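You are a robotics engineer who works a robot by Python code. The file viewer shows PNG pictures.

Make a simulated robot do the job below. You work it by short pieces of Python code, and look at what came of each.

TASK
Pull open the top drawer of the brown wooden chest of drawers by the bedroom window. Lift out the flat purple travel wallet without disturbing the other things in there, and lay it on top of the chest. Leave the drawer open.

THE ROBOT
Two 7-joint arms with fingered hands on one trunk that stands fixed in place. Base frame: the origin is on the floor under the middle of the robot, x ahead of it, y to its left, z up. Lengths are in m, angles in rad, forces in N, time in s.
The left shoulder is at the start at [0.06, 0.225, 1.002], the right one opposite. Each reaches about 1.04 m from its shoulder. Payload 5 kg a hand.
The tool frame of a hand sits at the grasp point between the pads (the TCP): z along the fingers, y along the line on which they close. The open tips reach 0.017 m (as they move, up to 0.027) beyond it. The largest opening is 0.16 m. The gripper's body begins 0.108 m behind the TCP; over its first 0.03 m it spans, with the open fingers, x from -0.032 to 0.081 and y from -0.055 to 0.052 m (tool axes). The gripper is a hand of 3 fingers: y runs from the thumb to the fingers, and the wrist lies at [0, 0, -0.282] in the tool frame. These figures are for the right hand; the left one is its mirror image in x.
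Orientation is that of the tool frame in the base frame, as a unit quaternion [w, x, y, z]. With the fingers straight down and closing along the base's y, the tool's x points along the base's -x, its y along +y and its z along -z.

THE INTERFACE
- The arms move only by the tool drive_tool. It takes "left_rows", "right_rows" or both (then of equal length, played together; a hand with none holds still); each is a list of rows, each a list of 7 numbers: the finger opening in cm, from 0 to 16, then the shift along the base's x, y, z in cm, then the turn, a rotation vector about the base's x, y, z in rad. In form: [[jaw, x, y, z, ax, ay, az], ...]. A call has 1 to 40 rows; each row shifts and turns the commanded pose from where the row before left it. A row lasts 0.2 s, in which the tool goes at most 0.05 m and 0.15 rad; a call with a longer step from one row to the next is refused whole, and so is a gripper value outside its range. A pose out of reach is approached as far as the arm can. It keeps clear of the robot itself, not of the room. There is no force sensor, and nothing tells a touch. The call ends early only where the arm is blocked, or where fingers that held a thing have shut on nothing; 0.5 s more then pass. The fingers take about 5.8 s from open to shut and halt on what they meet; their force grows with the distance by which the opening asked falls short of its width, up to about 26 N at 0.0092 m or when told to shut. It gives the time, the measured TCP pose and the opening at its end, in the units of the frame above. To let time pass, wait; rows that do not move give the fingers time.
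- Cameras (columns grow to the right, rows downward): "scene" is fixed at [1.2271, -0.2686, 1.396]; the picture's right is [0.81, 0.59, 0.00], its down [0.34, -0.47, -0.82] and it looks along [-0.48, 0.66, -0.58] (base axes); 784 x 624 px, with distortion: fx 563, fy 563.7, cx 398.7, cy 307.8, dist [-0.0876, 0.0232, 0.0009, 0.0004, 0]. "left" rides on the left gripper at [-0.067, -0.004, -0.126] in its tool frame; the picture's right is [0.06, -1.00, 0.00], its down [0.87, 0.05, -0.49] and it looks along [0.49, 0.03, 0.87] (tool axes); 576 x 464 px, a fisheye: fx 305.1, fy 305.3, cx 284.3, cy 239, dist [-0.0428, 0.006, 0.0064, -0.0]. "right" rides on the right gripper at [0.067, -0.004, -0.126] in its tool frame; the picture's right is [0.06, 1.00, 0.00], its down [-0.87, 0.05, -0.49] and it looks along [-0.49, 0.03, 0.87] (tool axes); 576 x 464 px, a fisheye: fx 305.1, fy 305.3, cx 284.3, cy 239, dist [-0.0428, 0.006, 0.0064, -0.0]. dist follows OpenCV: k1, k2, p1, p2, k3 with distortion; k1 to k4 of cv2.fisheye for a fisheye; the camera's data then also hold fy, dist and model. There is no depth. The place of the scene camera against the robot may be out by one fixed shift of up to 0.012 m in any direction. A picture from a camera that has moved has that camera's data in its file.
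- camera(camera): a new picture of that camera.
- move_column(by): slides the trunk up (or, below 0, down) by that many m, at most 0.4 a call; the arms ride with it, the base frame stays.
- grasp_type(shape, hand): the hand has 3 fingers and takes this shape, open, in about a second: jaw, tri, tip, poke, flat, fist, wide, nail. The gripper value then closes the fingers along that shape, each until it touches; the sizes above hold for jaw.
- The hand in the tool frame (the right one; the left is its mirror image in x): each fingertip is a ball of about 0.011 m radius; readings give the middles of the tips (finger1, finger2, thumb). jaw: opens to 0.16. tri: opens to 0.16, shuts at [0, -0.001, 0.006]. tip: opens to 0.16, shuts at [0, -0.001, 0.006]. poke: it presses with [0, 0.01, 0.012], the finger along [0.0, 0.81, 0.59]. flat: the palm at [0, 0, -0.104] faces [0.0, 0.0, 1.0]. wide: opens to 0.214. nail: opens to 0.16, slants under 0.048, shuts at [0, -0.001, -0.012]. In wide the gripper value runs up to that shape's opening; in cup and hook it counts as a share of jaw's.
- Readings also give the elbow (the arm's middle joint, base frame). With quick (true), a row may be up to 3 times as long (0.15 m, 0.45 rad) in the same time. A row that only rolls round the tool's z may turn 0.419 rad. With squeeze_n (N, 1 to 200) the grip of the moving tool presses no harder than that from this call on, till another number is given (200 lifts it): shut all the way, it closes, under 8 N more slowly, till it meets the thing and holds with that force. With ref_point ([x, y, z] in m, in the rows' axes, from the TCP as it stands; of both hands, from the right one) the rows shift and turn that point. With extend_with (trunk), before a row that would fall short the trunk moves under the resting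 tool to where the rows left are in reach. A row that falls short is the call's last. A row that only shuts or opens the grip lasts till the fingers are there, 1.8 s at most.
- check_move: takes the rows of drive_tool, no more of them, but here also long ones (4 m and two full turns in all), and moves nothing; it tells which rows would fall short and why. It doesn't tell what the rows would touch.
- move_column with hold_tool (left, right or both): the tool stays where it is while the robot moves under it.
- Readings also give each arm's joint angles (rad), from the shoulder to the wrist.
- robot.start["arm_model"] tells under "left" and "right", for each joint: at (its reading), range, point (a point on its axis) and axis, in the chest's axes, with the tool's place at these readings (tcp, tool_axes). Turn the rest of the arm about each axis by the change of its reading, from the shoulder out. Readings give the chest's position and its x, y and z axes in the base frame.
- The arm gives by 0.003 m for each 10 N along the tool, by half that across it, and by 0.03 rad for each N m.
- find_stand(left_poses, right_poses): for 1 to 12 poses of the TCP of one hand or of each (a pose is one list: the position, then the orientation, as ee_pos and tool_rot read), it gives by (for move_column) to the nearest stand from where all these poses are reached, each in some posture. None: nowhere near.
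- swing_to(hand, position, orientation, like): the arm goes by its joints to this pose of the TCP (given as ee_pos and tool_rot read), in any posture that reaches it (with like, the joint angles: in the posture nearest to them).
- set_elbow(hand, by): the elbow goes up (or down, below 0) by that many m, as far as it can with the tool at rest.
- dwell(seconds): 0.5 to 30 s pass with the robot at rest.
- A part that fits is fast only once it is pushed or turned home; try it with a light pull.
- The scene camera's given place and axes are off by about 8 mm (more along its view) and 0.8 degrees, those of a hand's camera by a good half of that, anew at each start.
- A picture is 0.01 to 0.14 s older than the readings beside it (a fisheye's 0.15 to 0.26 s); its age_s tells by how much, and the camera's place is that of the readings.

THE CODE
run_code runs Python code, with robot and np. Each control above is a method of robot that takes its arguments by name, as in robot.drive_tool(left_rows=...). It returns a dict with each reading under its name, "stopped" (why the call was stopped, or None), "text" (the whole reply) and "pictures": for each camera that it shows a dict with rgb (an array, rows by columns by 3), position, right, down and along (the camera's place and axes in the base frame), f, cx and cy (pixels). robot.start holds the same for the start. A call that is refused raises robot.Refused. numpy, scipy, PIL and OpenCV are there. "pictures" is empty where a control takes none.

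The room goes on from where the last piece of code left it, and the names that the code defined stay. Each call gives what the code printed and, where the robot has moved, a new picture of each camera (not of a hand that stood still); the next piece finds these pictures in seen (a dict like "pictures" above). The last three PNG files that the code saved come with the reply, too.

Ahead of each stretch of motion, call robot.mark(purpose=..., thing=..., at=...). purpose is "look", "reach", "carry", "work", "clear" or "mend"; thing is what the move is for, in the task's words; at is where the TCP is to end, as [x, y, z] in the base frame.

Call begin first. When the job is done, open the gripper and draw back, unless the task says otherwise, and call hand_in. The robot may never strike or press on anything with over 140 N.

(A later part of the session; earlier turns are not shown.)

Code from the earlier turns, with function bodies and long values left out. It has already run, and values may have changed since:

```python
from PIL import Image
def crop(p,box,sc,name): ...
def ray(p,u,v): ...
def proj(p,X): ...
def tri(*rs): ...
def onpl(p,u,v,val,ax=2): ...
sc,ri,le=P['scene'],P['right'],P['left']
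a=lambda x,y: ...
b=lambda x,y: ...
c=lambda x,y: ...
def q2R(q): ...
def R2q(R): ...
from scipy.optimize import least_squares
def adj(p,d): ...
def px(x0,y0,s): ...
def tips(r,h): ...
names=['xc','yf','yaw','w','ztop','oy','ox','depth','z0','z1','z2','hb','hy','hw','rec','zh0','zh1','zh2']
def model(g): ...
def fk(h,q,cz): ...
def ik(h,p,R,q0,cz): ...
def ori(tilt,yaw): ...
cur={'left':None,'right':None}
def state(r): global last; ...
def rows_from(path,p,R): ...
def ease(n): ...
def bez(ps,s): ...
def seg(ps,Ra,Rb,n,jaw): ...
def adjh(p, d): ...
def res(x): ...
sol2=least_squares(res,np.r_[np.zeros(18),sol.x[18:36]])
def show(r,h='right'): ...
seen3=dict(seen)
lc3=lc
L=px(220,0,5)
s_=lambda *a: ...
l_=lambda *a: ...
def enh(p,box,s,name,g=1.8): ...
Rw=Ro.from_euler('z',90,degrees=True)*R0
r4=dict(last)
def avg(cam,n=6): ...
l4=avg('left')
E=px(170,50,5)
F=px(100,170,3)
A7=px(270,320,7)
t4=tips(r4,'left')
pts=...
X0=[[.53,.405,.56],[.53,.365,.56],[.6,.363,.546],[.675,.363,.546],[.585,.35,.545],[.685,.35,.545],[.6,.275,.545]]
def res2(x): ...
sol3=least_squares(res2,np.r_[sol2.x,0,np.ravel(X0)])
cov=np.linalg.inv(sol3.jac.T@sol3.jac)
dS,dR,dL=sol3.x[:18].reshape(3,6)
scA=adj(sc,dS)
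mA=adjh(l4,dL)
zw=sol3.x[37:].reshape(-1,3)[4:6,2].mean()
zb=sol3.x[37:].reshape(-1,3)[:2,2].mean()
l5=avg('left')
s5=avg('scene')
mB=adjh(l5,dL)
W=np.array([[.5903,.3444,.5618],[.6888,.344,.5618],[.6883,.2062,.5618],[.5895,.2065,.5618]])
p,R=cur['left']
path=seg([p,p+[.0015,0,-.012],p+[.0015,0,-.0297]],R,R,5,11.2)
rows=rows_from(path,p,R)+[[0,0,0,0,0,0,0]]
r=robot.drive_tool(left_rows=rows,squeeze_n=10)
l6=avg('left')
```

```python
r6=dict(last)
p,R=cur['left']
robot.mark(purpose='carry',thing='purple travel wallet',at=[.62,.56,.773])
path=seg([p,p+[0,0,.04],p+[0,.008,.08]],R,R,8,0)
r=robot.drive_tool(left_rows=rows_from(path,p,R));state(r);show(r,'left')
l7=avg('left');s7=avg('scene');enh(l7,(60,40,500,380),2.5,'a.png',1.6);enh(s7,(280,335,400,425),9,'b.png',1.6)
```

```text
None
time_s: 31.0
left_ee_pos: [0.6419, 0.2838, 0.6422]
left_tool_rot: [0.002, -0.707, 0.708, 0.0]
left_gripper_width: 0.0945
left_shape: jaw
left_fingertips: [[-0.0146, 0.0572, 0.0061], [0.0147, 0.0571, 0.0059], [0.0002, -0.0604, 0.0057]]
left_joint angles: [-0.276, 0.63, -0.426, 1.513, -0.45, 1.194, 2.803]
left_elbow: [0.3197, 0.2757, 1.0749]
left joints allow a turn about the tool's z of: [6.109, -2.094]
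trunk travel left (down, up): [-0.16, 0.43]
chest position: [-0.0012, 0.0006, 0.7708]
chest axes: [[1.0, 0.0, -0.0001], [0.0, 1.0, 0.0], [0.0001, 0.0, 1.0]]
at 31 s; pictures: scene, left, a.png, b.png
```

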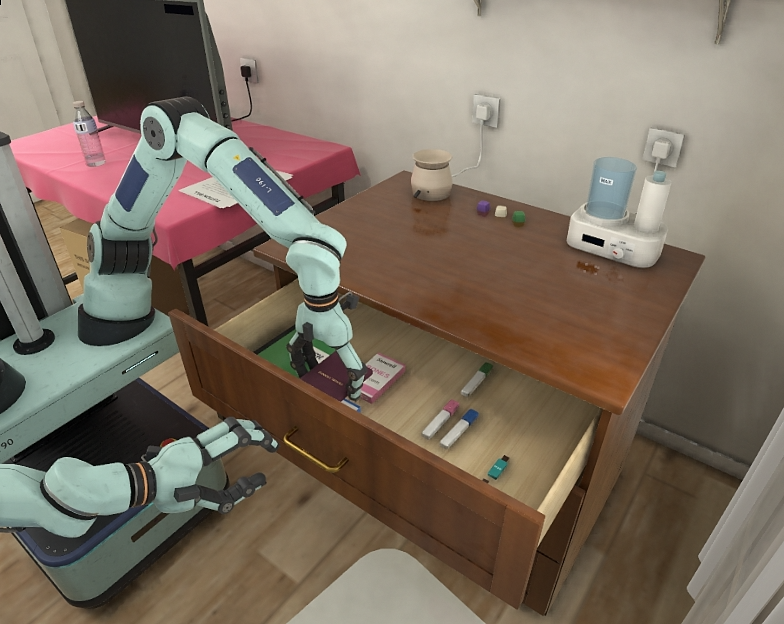

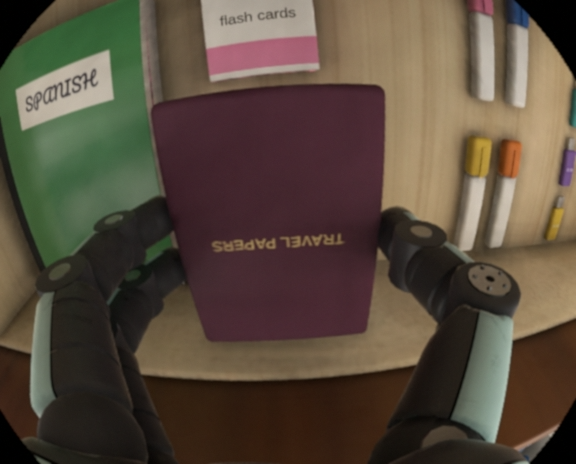

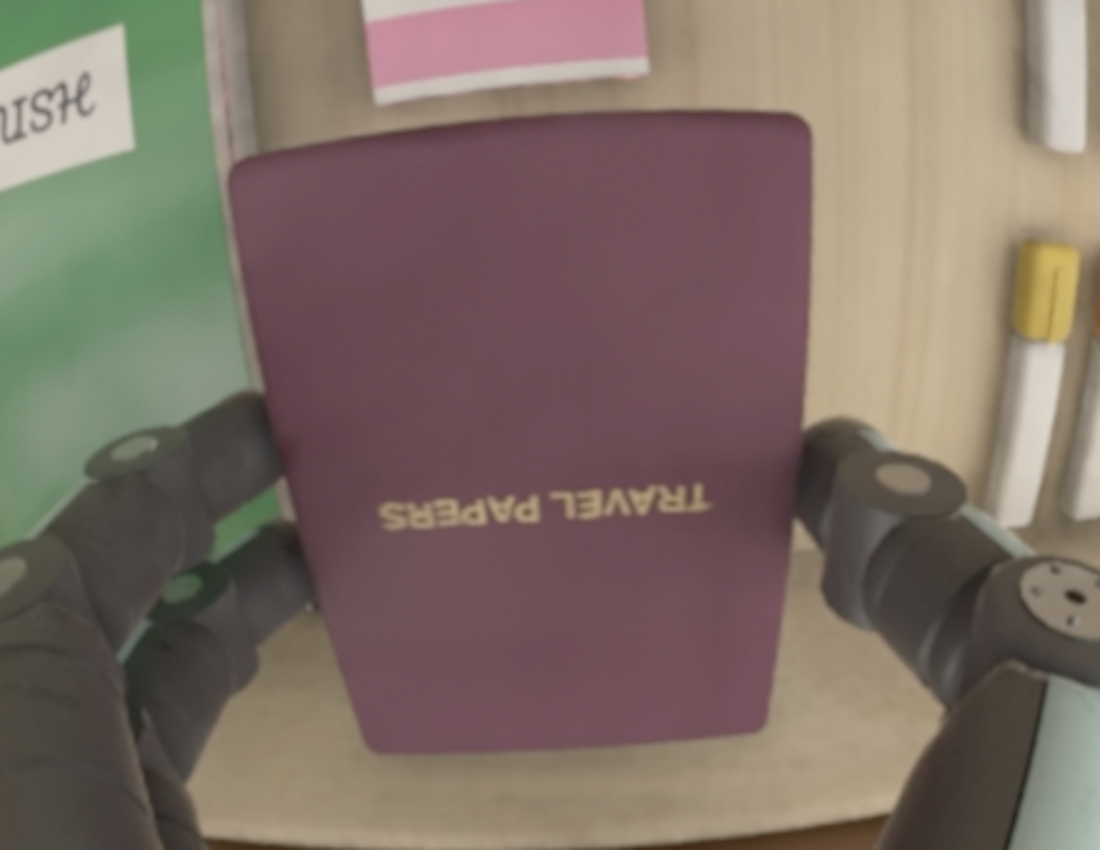

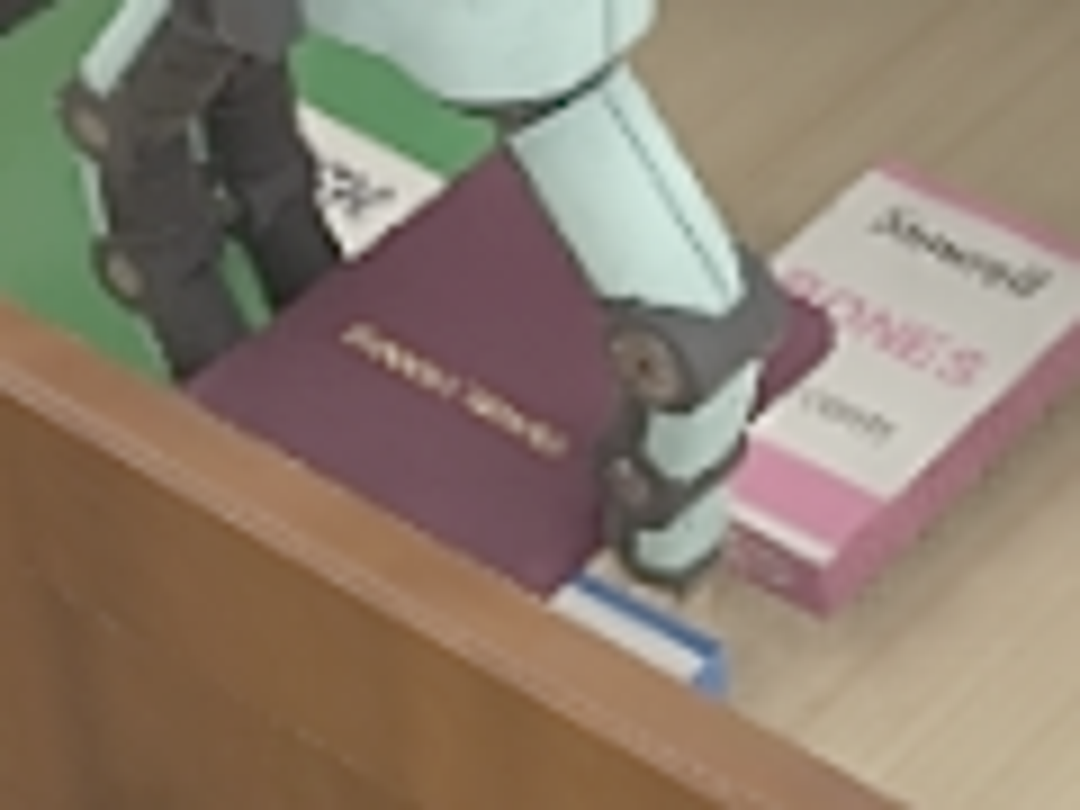

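```python
p,R=cur['left']
pe=np.array([.61,.57,.772])
ps=[p,[.642,.284,.83],[.64,.28,.88],[.62,.52,.86],[.61,.57,.85],pe]
path=seg(ps,R,R,24,0)
P_=np.array([a for a,_,_ in path]);print(P_.round(3))
rows=rows_from(path,p,R)
ck=robot.check_move(left_rows=rows)['text'];print(ck, np.linalg.norm(np.array(rows)[:,1:4],axis=1).max())
assert ck.startswith('every') and all(z>.795 for _,y,z in P_ if .325<y<.52)
robot.mark(purpose='carry',thing='purple travel wallet',at=[float(v) for v in pe])
r=robot.drive_tool(left_rows=rows);state(r);show(r,'left')
l8=avg('left');s8=avg('scene');enh(s8,(340,190,480,310),8,'b.png',1.5)
```

```text
[[0.642 0.284 0.647]
 [0.642 0.284 0.66 ]
 [0.642 0.284 0.68 ]
 [0.642 0.285 0.704]
 [0.642 0.286 0.731]
 [0.641 0.29  0.758]
 [0.64  0.298 0.783]
 [0.639 0.311 0.805]
 [0.637 0.328 0.823]
 [0.635 0.352 0.836]
 [0.632 0.379 0.846]
 [0.628 0.41  0.85 ]
 [0.625 0.442 0.852]
 [0.622 0.473 0.849]
 [0.619 0.5   0.845]
 [0.616 0.523 0.838]
 [0.614 0.541 0.829]
 [0.612 0.554 0.819]
 [0.611 0.562 0.808]
 [0.611 0.567 0.797]
 [0.61  0.569 0.788]
 [0.61  0.57  0.779]
 [0.61  0.57  0.774]
 [0.61  0.57  0.772]]
every row is in reach
left fingertips at the last pose, as now bent (base frame): [[0.552, 0.585, 0.766], [0.552, 0.555, 0.766], [0.67, 0.57, 0.767]] 3.2072254481262656
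None
time_s: 36.1
left_ee_pos: [0.6075, 0.5701, 0.778]
left_tool_rot: [-0.002, -0.706, 0.709, 0.005]
left_gripper_width: 0.0928
left_shape: jaw
left_fingertips: [[-0.0146, 0.0572, 0.0061], [0.0152, 0.0562, 0.0061], [0.0002, -0.0604, 0.0057]]
left_joint angles: [0.143, 0.59, -0.503, 0.935, -0.597, 1.803, 2.028]
left_elbow: [0.3089, 0.3835, 1.0484]
left joints allow a turn about the tool's z of: [5.236, -1.047]
trunk travel left (down, up): [-0.16, 0.43]
chest position: [-0.0015, 0.0003, 0.7715]
chest axes: [[1.0, 0.0, 0.0004], [0.0, 1.0, 0.0005], [-0.0004, -0.0005, 1.0]]
at 36 s; pictures: scene, left, b.png
```

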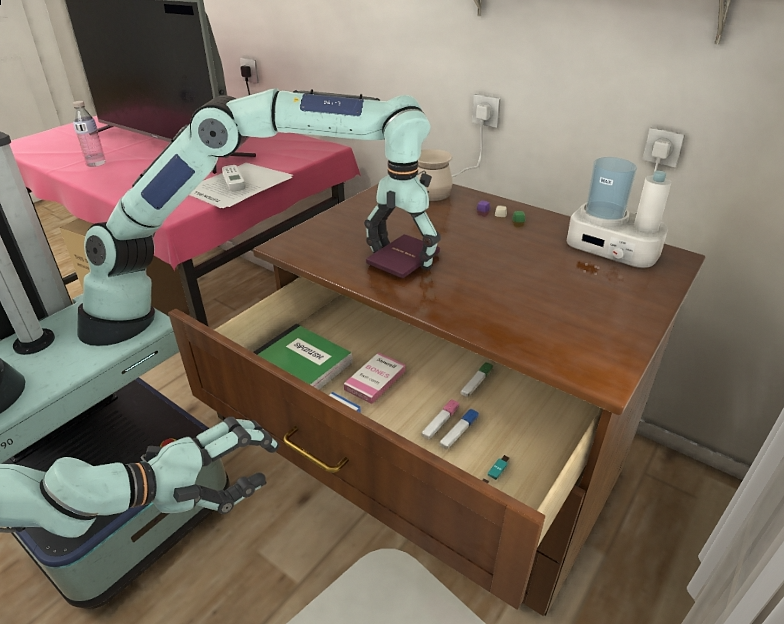

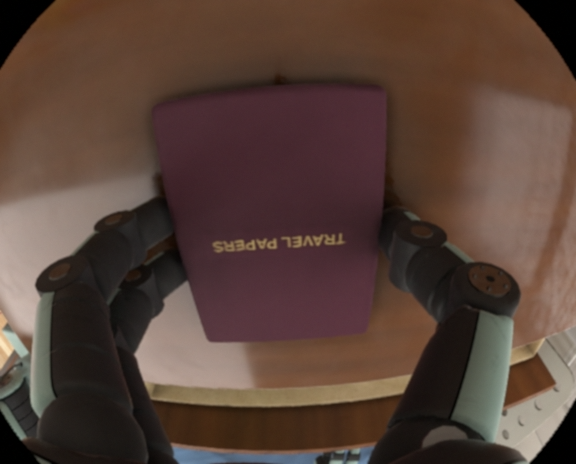

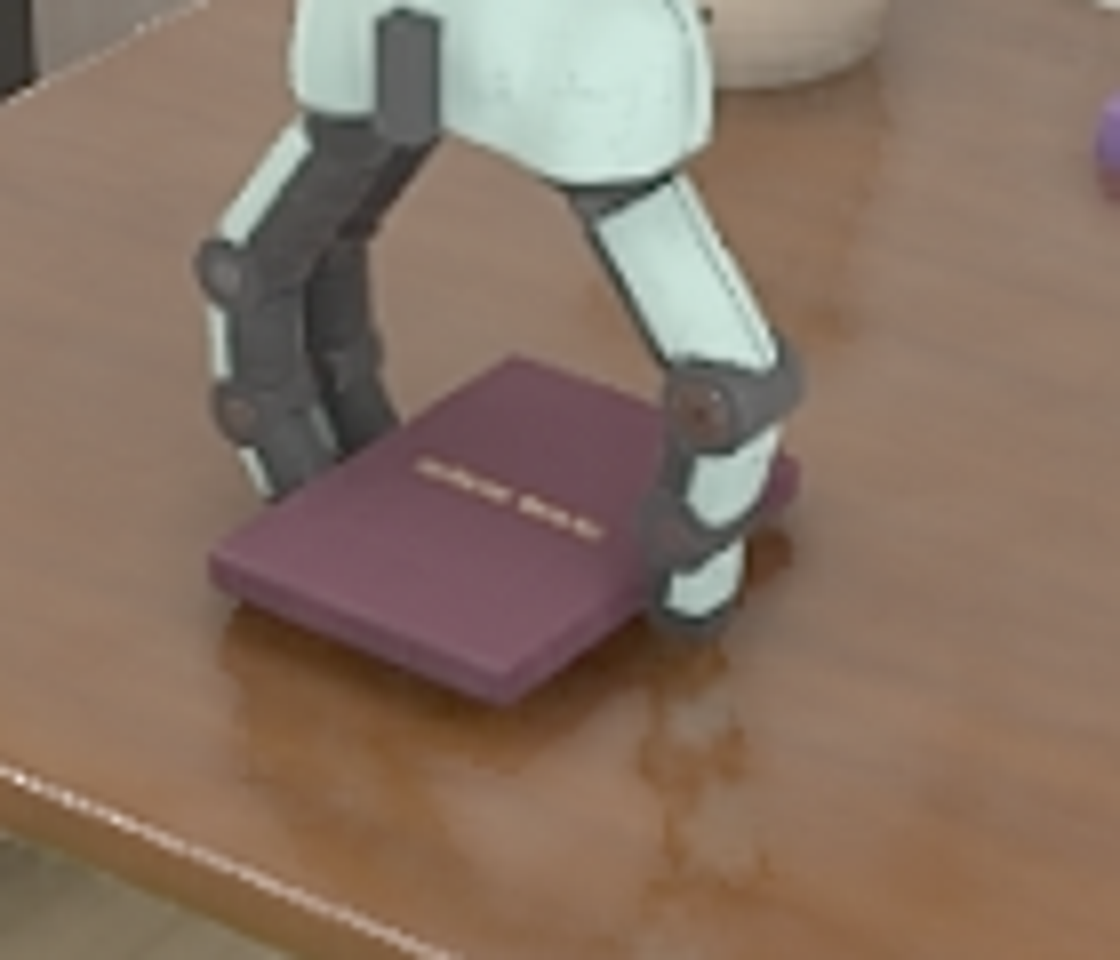

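```python
mC=adjh(l8,dL);A8=px(340,190,8)
for z in(.75,.754,.758,.762):
    print(z,onpl(mC,280,389.5,z),onpl(mC,200,387.5,z),onpl(scA,*A8(120,819),z),onpl(scA,*A8(400,937),z))
o,d=ray(scA,*A8(505,675)); c=onpl(scA,*A8(505,675),.7757);print('wallet top corner',c,'bottom',onpl(scA,*A8(505,708),c[1],1))
c=onpl(scA,*A8(800,465),.7757);print(c,onpl(scA,*A8(797,495),c[1],1),onpl(scA,*A8(793,552),c[1],1))
print(l8['position'],robot.camera(camera='left')['text'][:300])
```

```text
0.75 [0.5934 0.3969 0.75  ] [0.5171 0.3982 0.75  ] [0.5947 0.4233 0.75  ] [0.6829 0.4236 0.75  ]
0.754 [0.5939 0.4033 0.754 ] [0.5197 0.4045 0.754 ] [0.5987 0.4188 0.754 ] [0.6863 0.4192 0.754 ]
0.758 [0.5945 0.4096 0.758 ] [0.5222 0.4108 0.758 ] [0.6027 0.4144 0.758 ] [0.6897 0.4147 0.758 ]
0.762 [0.595 0.416 0.762] [0.5248 0.4171 0.762 ] [0.6066 0.4099 0.762 ] [0.6931 0.4102 0.762 ]
wallet top corner [0.6577 0.5022 0.7757] bottom [0.6577 0.5022 0.7658]
[0.6602 0.6369 0.7757] [0.6596 0.6369 0.7661] [0.6591 0.6369 0.7477]
[0.6133 0.6349 0.9052] taken
at 36 s; pictures: none, as the robot has not moved
```

```python
p,R=cur['left']
dz=[.2,.15,.1,.1,.15,.3,.8,1.6,2.4,2.8,2.6,1.9,1.0,.4]
js=[9.3,9.7,10.1,10.6,11.1,11.6,12.1,12.6,13,13,13,13,13,13]
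robot.mark(purpose='clear',thing='purple travel wallet',at=[.61,.57,.772+sum(dz)/100])
r=robot.drive_tool(left_rows=[[j,0,0,d,0,0,0] for j,d in zip(js,dz)]);state(r);show(r,'left')
s9=avg('scene')
box=(160,200,620,540)
a=np.array(Image.fromarray(seen3['scene']['rgb']).crop(box));b=np.array(Image.fromarray(s9['rgb']).crop(box))
Image.fromarray(np.vstack([a,b])).resize((920,1360),Image.BICUBIC).save('a.png')
```

```text
None
time_s: 39.2
left_ee_pos: [0.6103, 0.5705, 0.8858]
left_tool_rot: [0.002, -0.706, 0.708, 0.0]
left_gripper_width: 0.1292
left_shape: jaw
left_fingertips: [[-0.0144, 0.0761, 0.0069], [0.0146, 0.075, 0.0076], [0.0002, -0.0775, 0.0047]]
left_joint angles: [0.251, 0.782, -0.602, 0.234, -0.946, 2.637, 1.463]
left_elbow: [0.3512, 0.4076, 0.9859]
left hand out of reach, approached as far as the arm can: row 12 (row 12: the arm is stretched; short by 0.018 m and 0.0 rad)
left joints allow a turn about the tool's z of: [4.538, -1.745]
trunk travel left (down, up): [-0.16, 0.43]
chest position: [-0.0, -0.0003, 0.7744]
chest axes: [[1.0, 0.0, -0.0002], [0.0, 1.0, -0.0002], [0.0002, 0.0002, 1.0]]
at 39 s; pictures: scene, left, a.png
```

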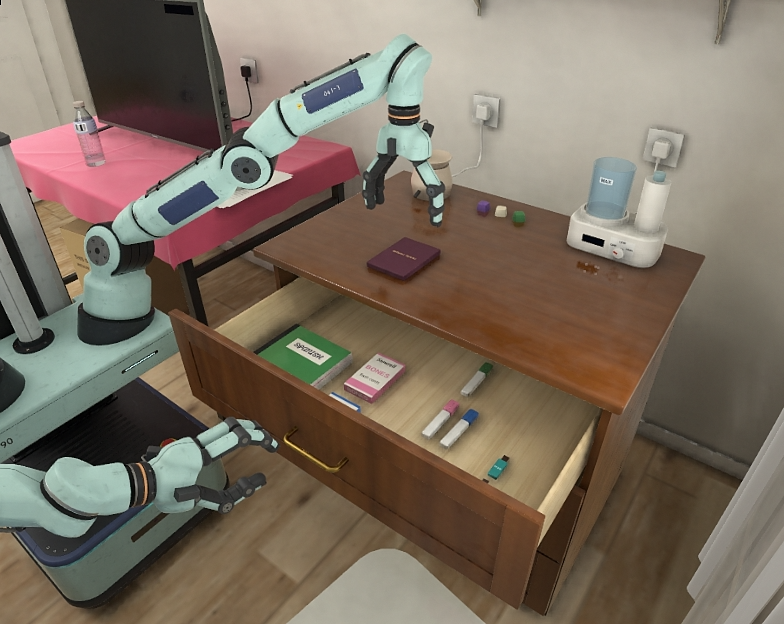

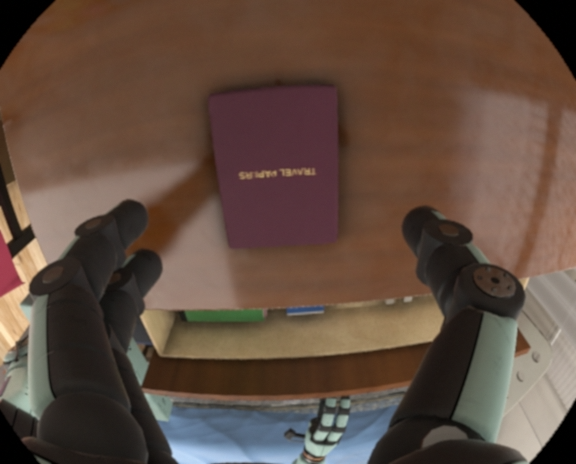

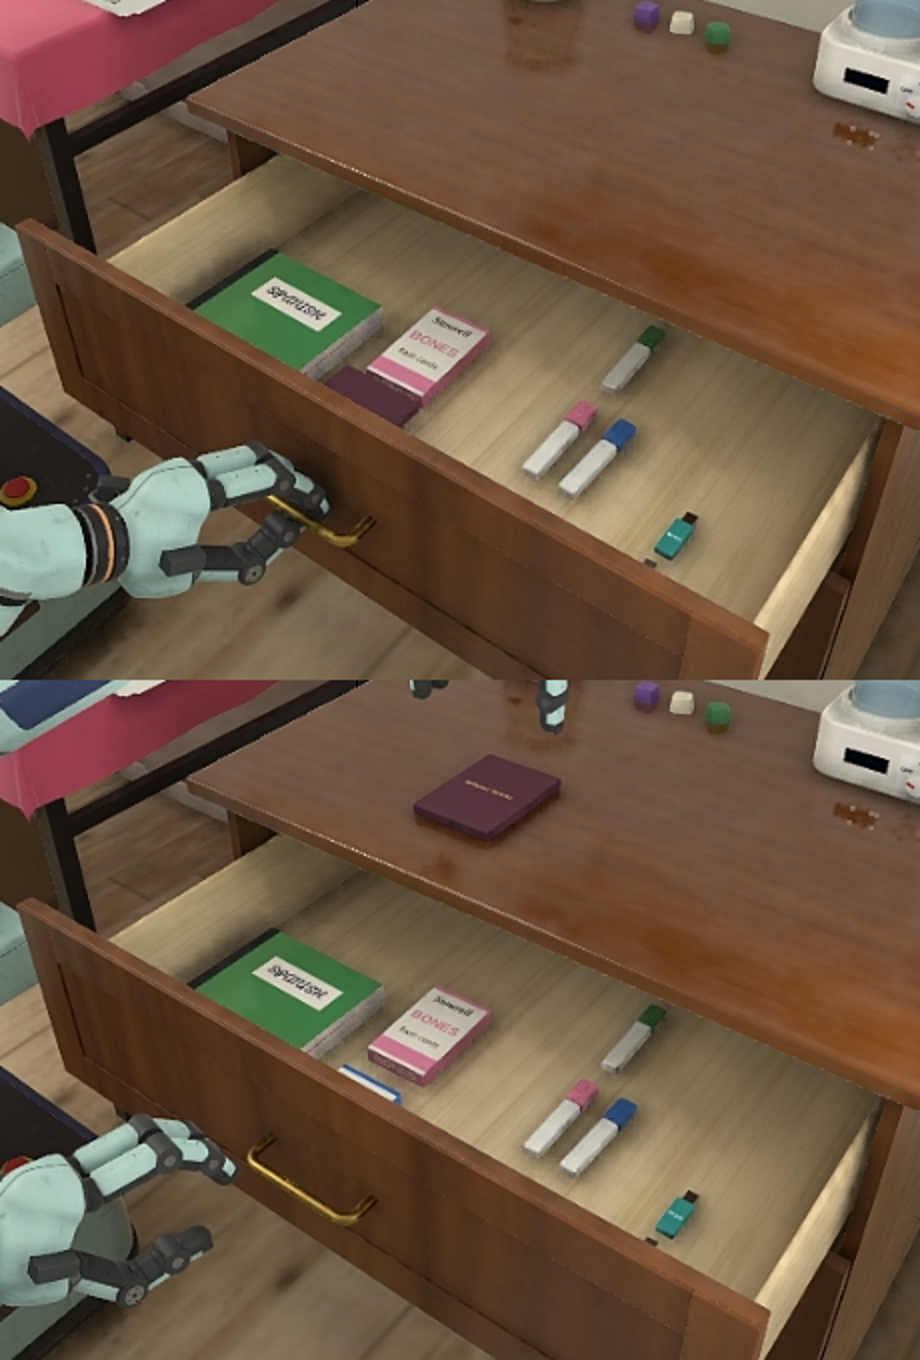

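Request:
hand_in()

```text
Handed in.
```

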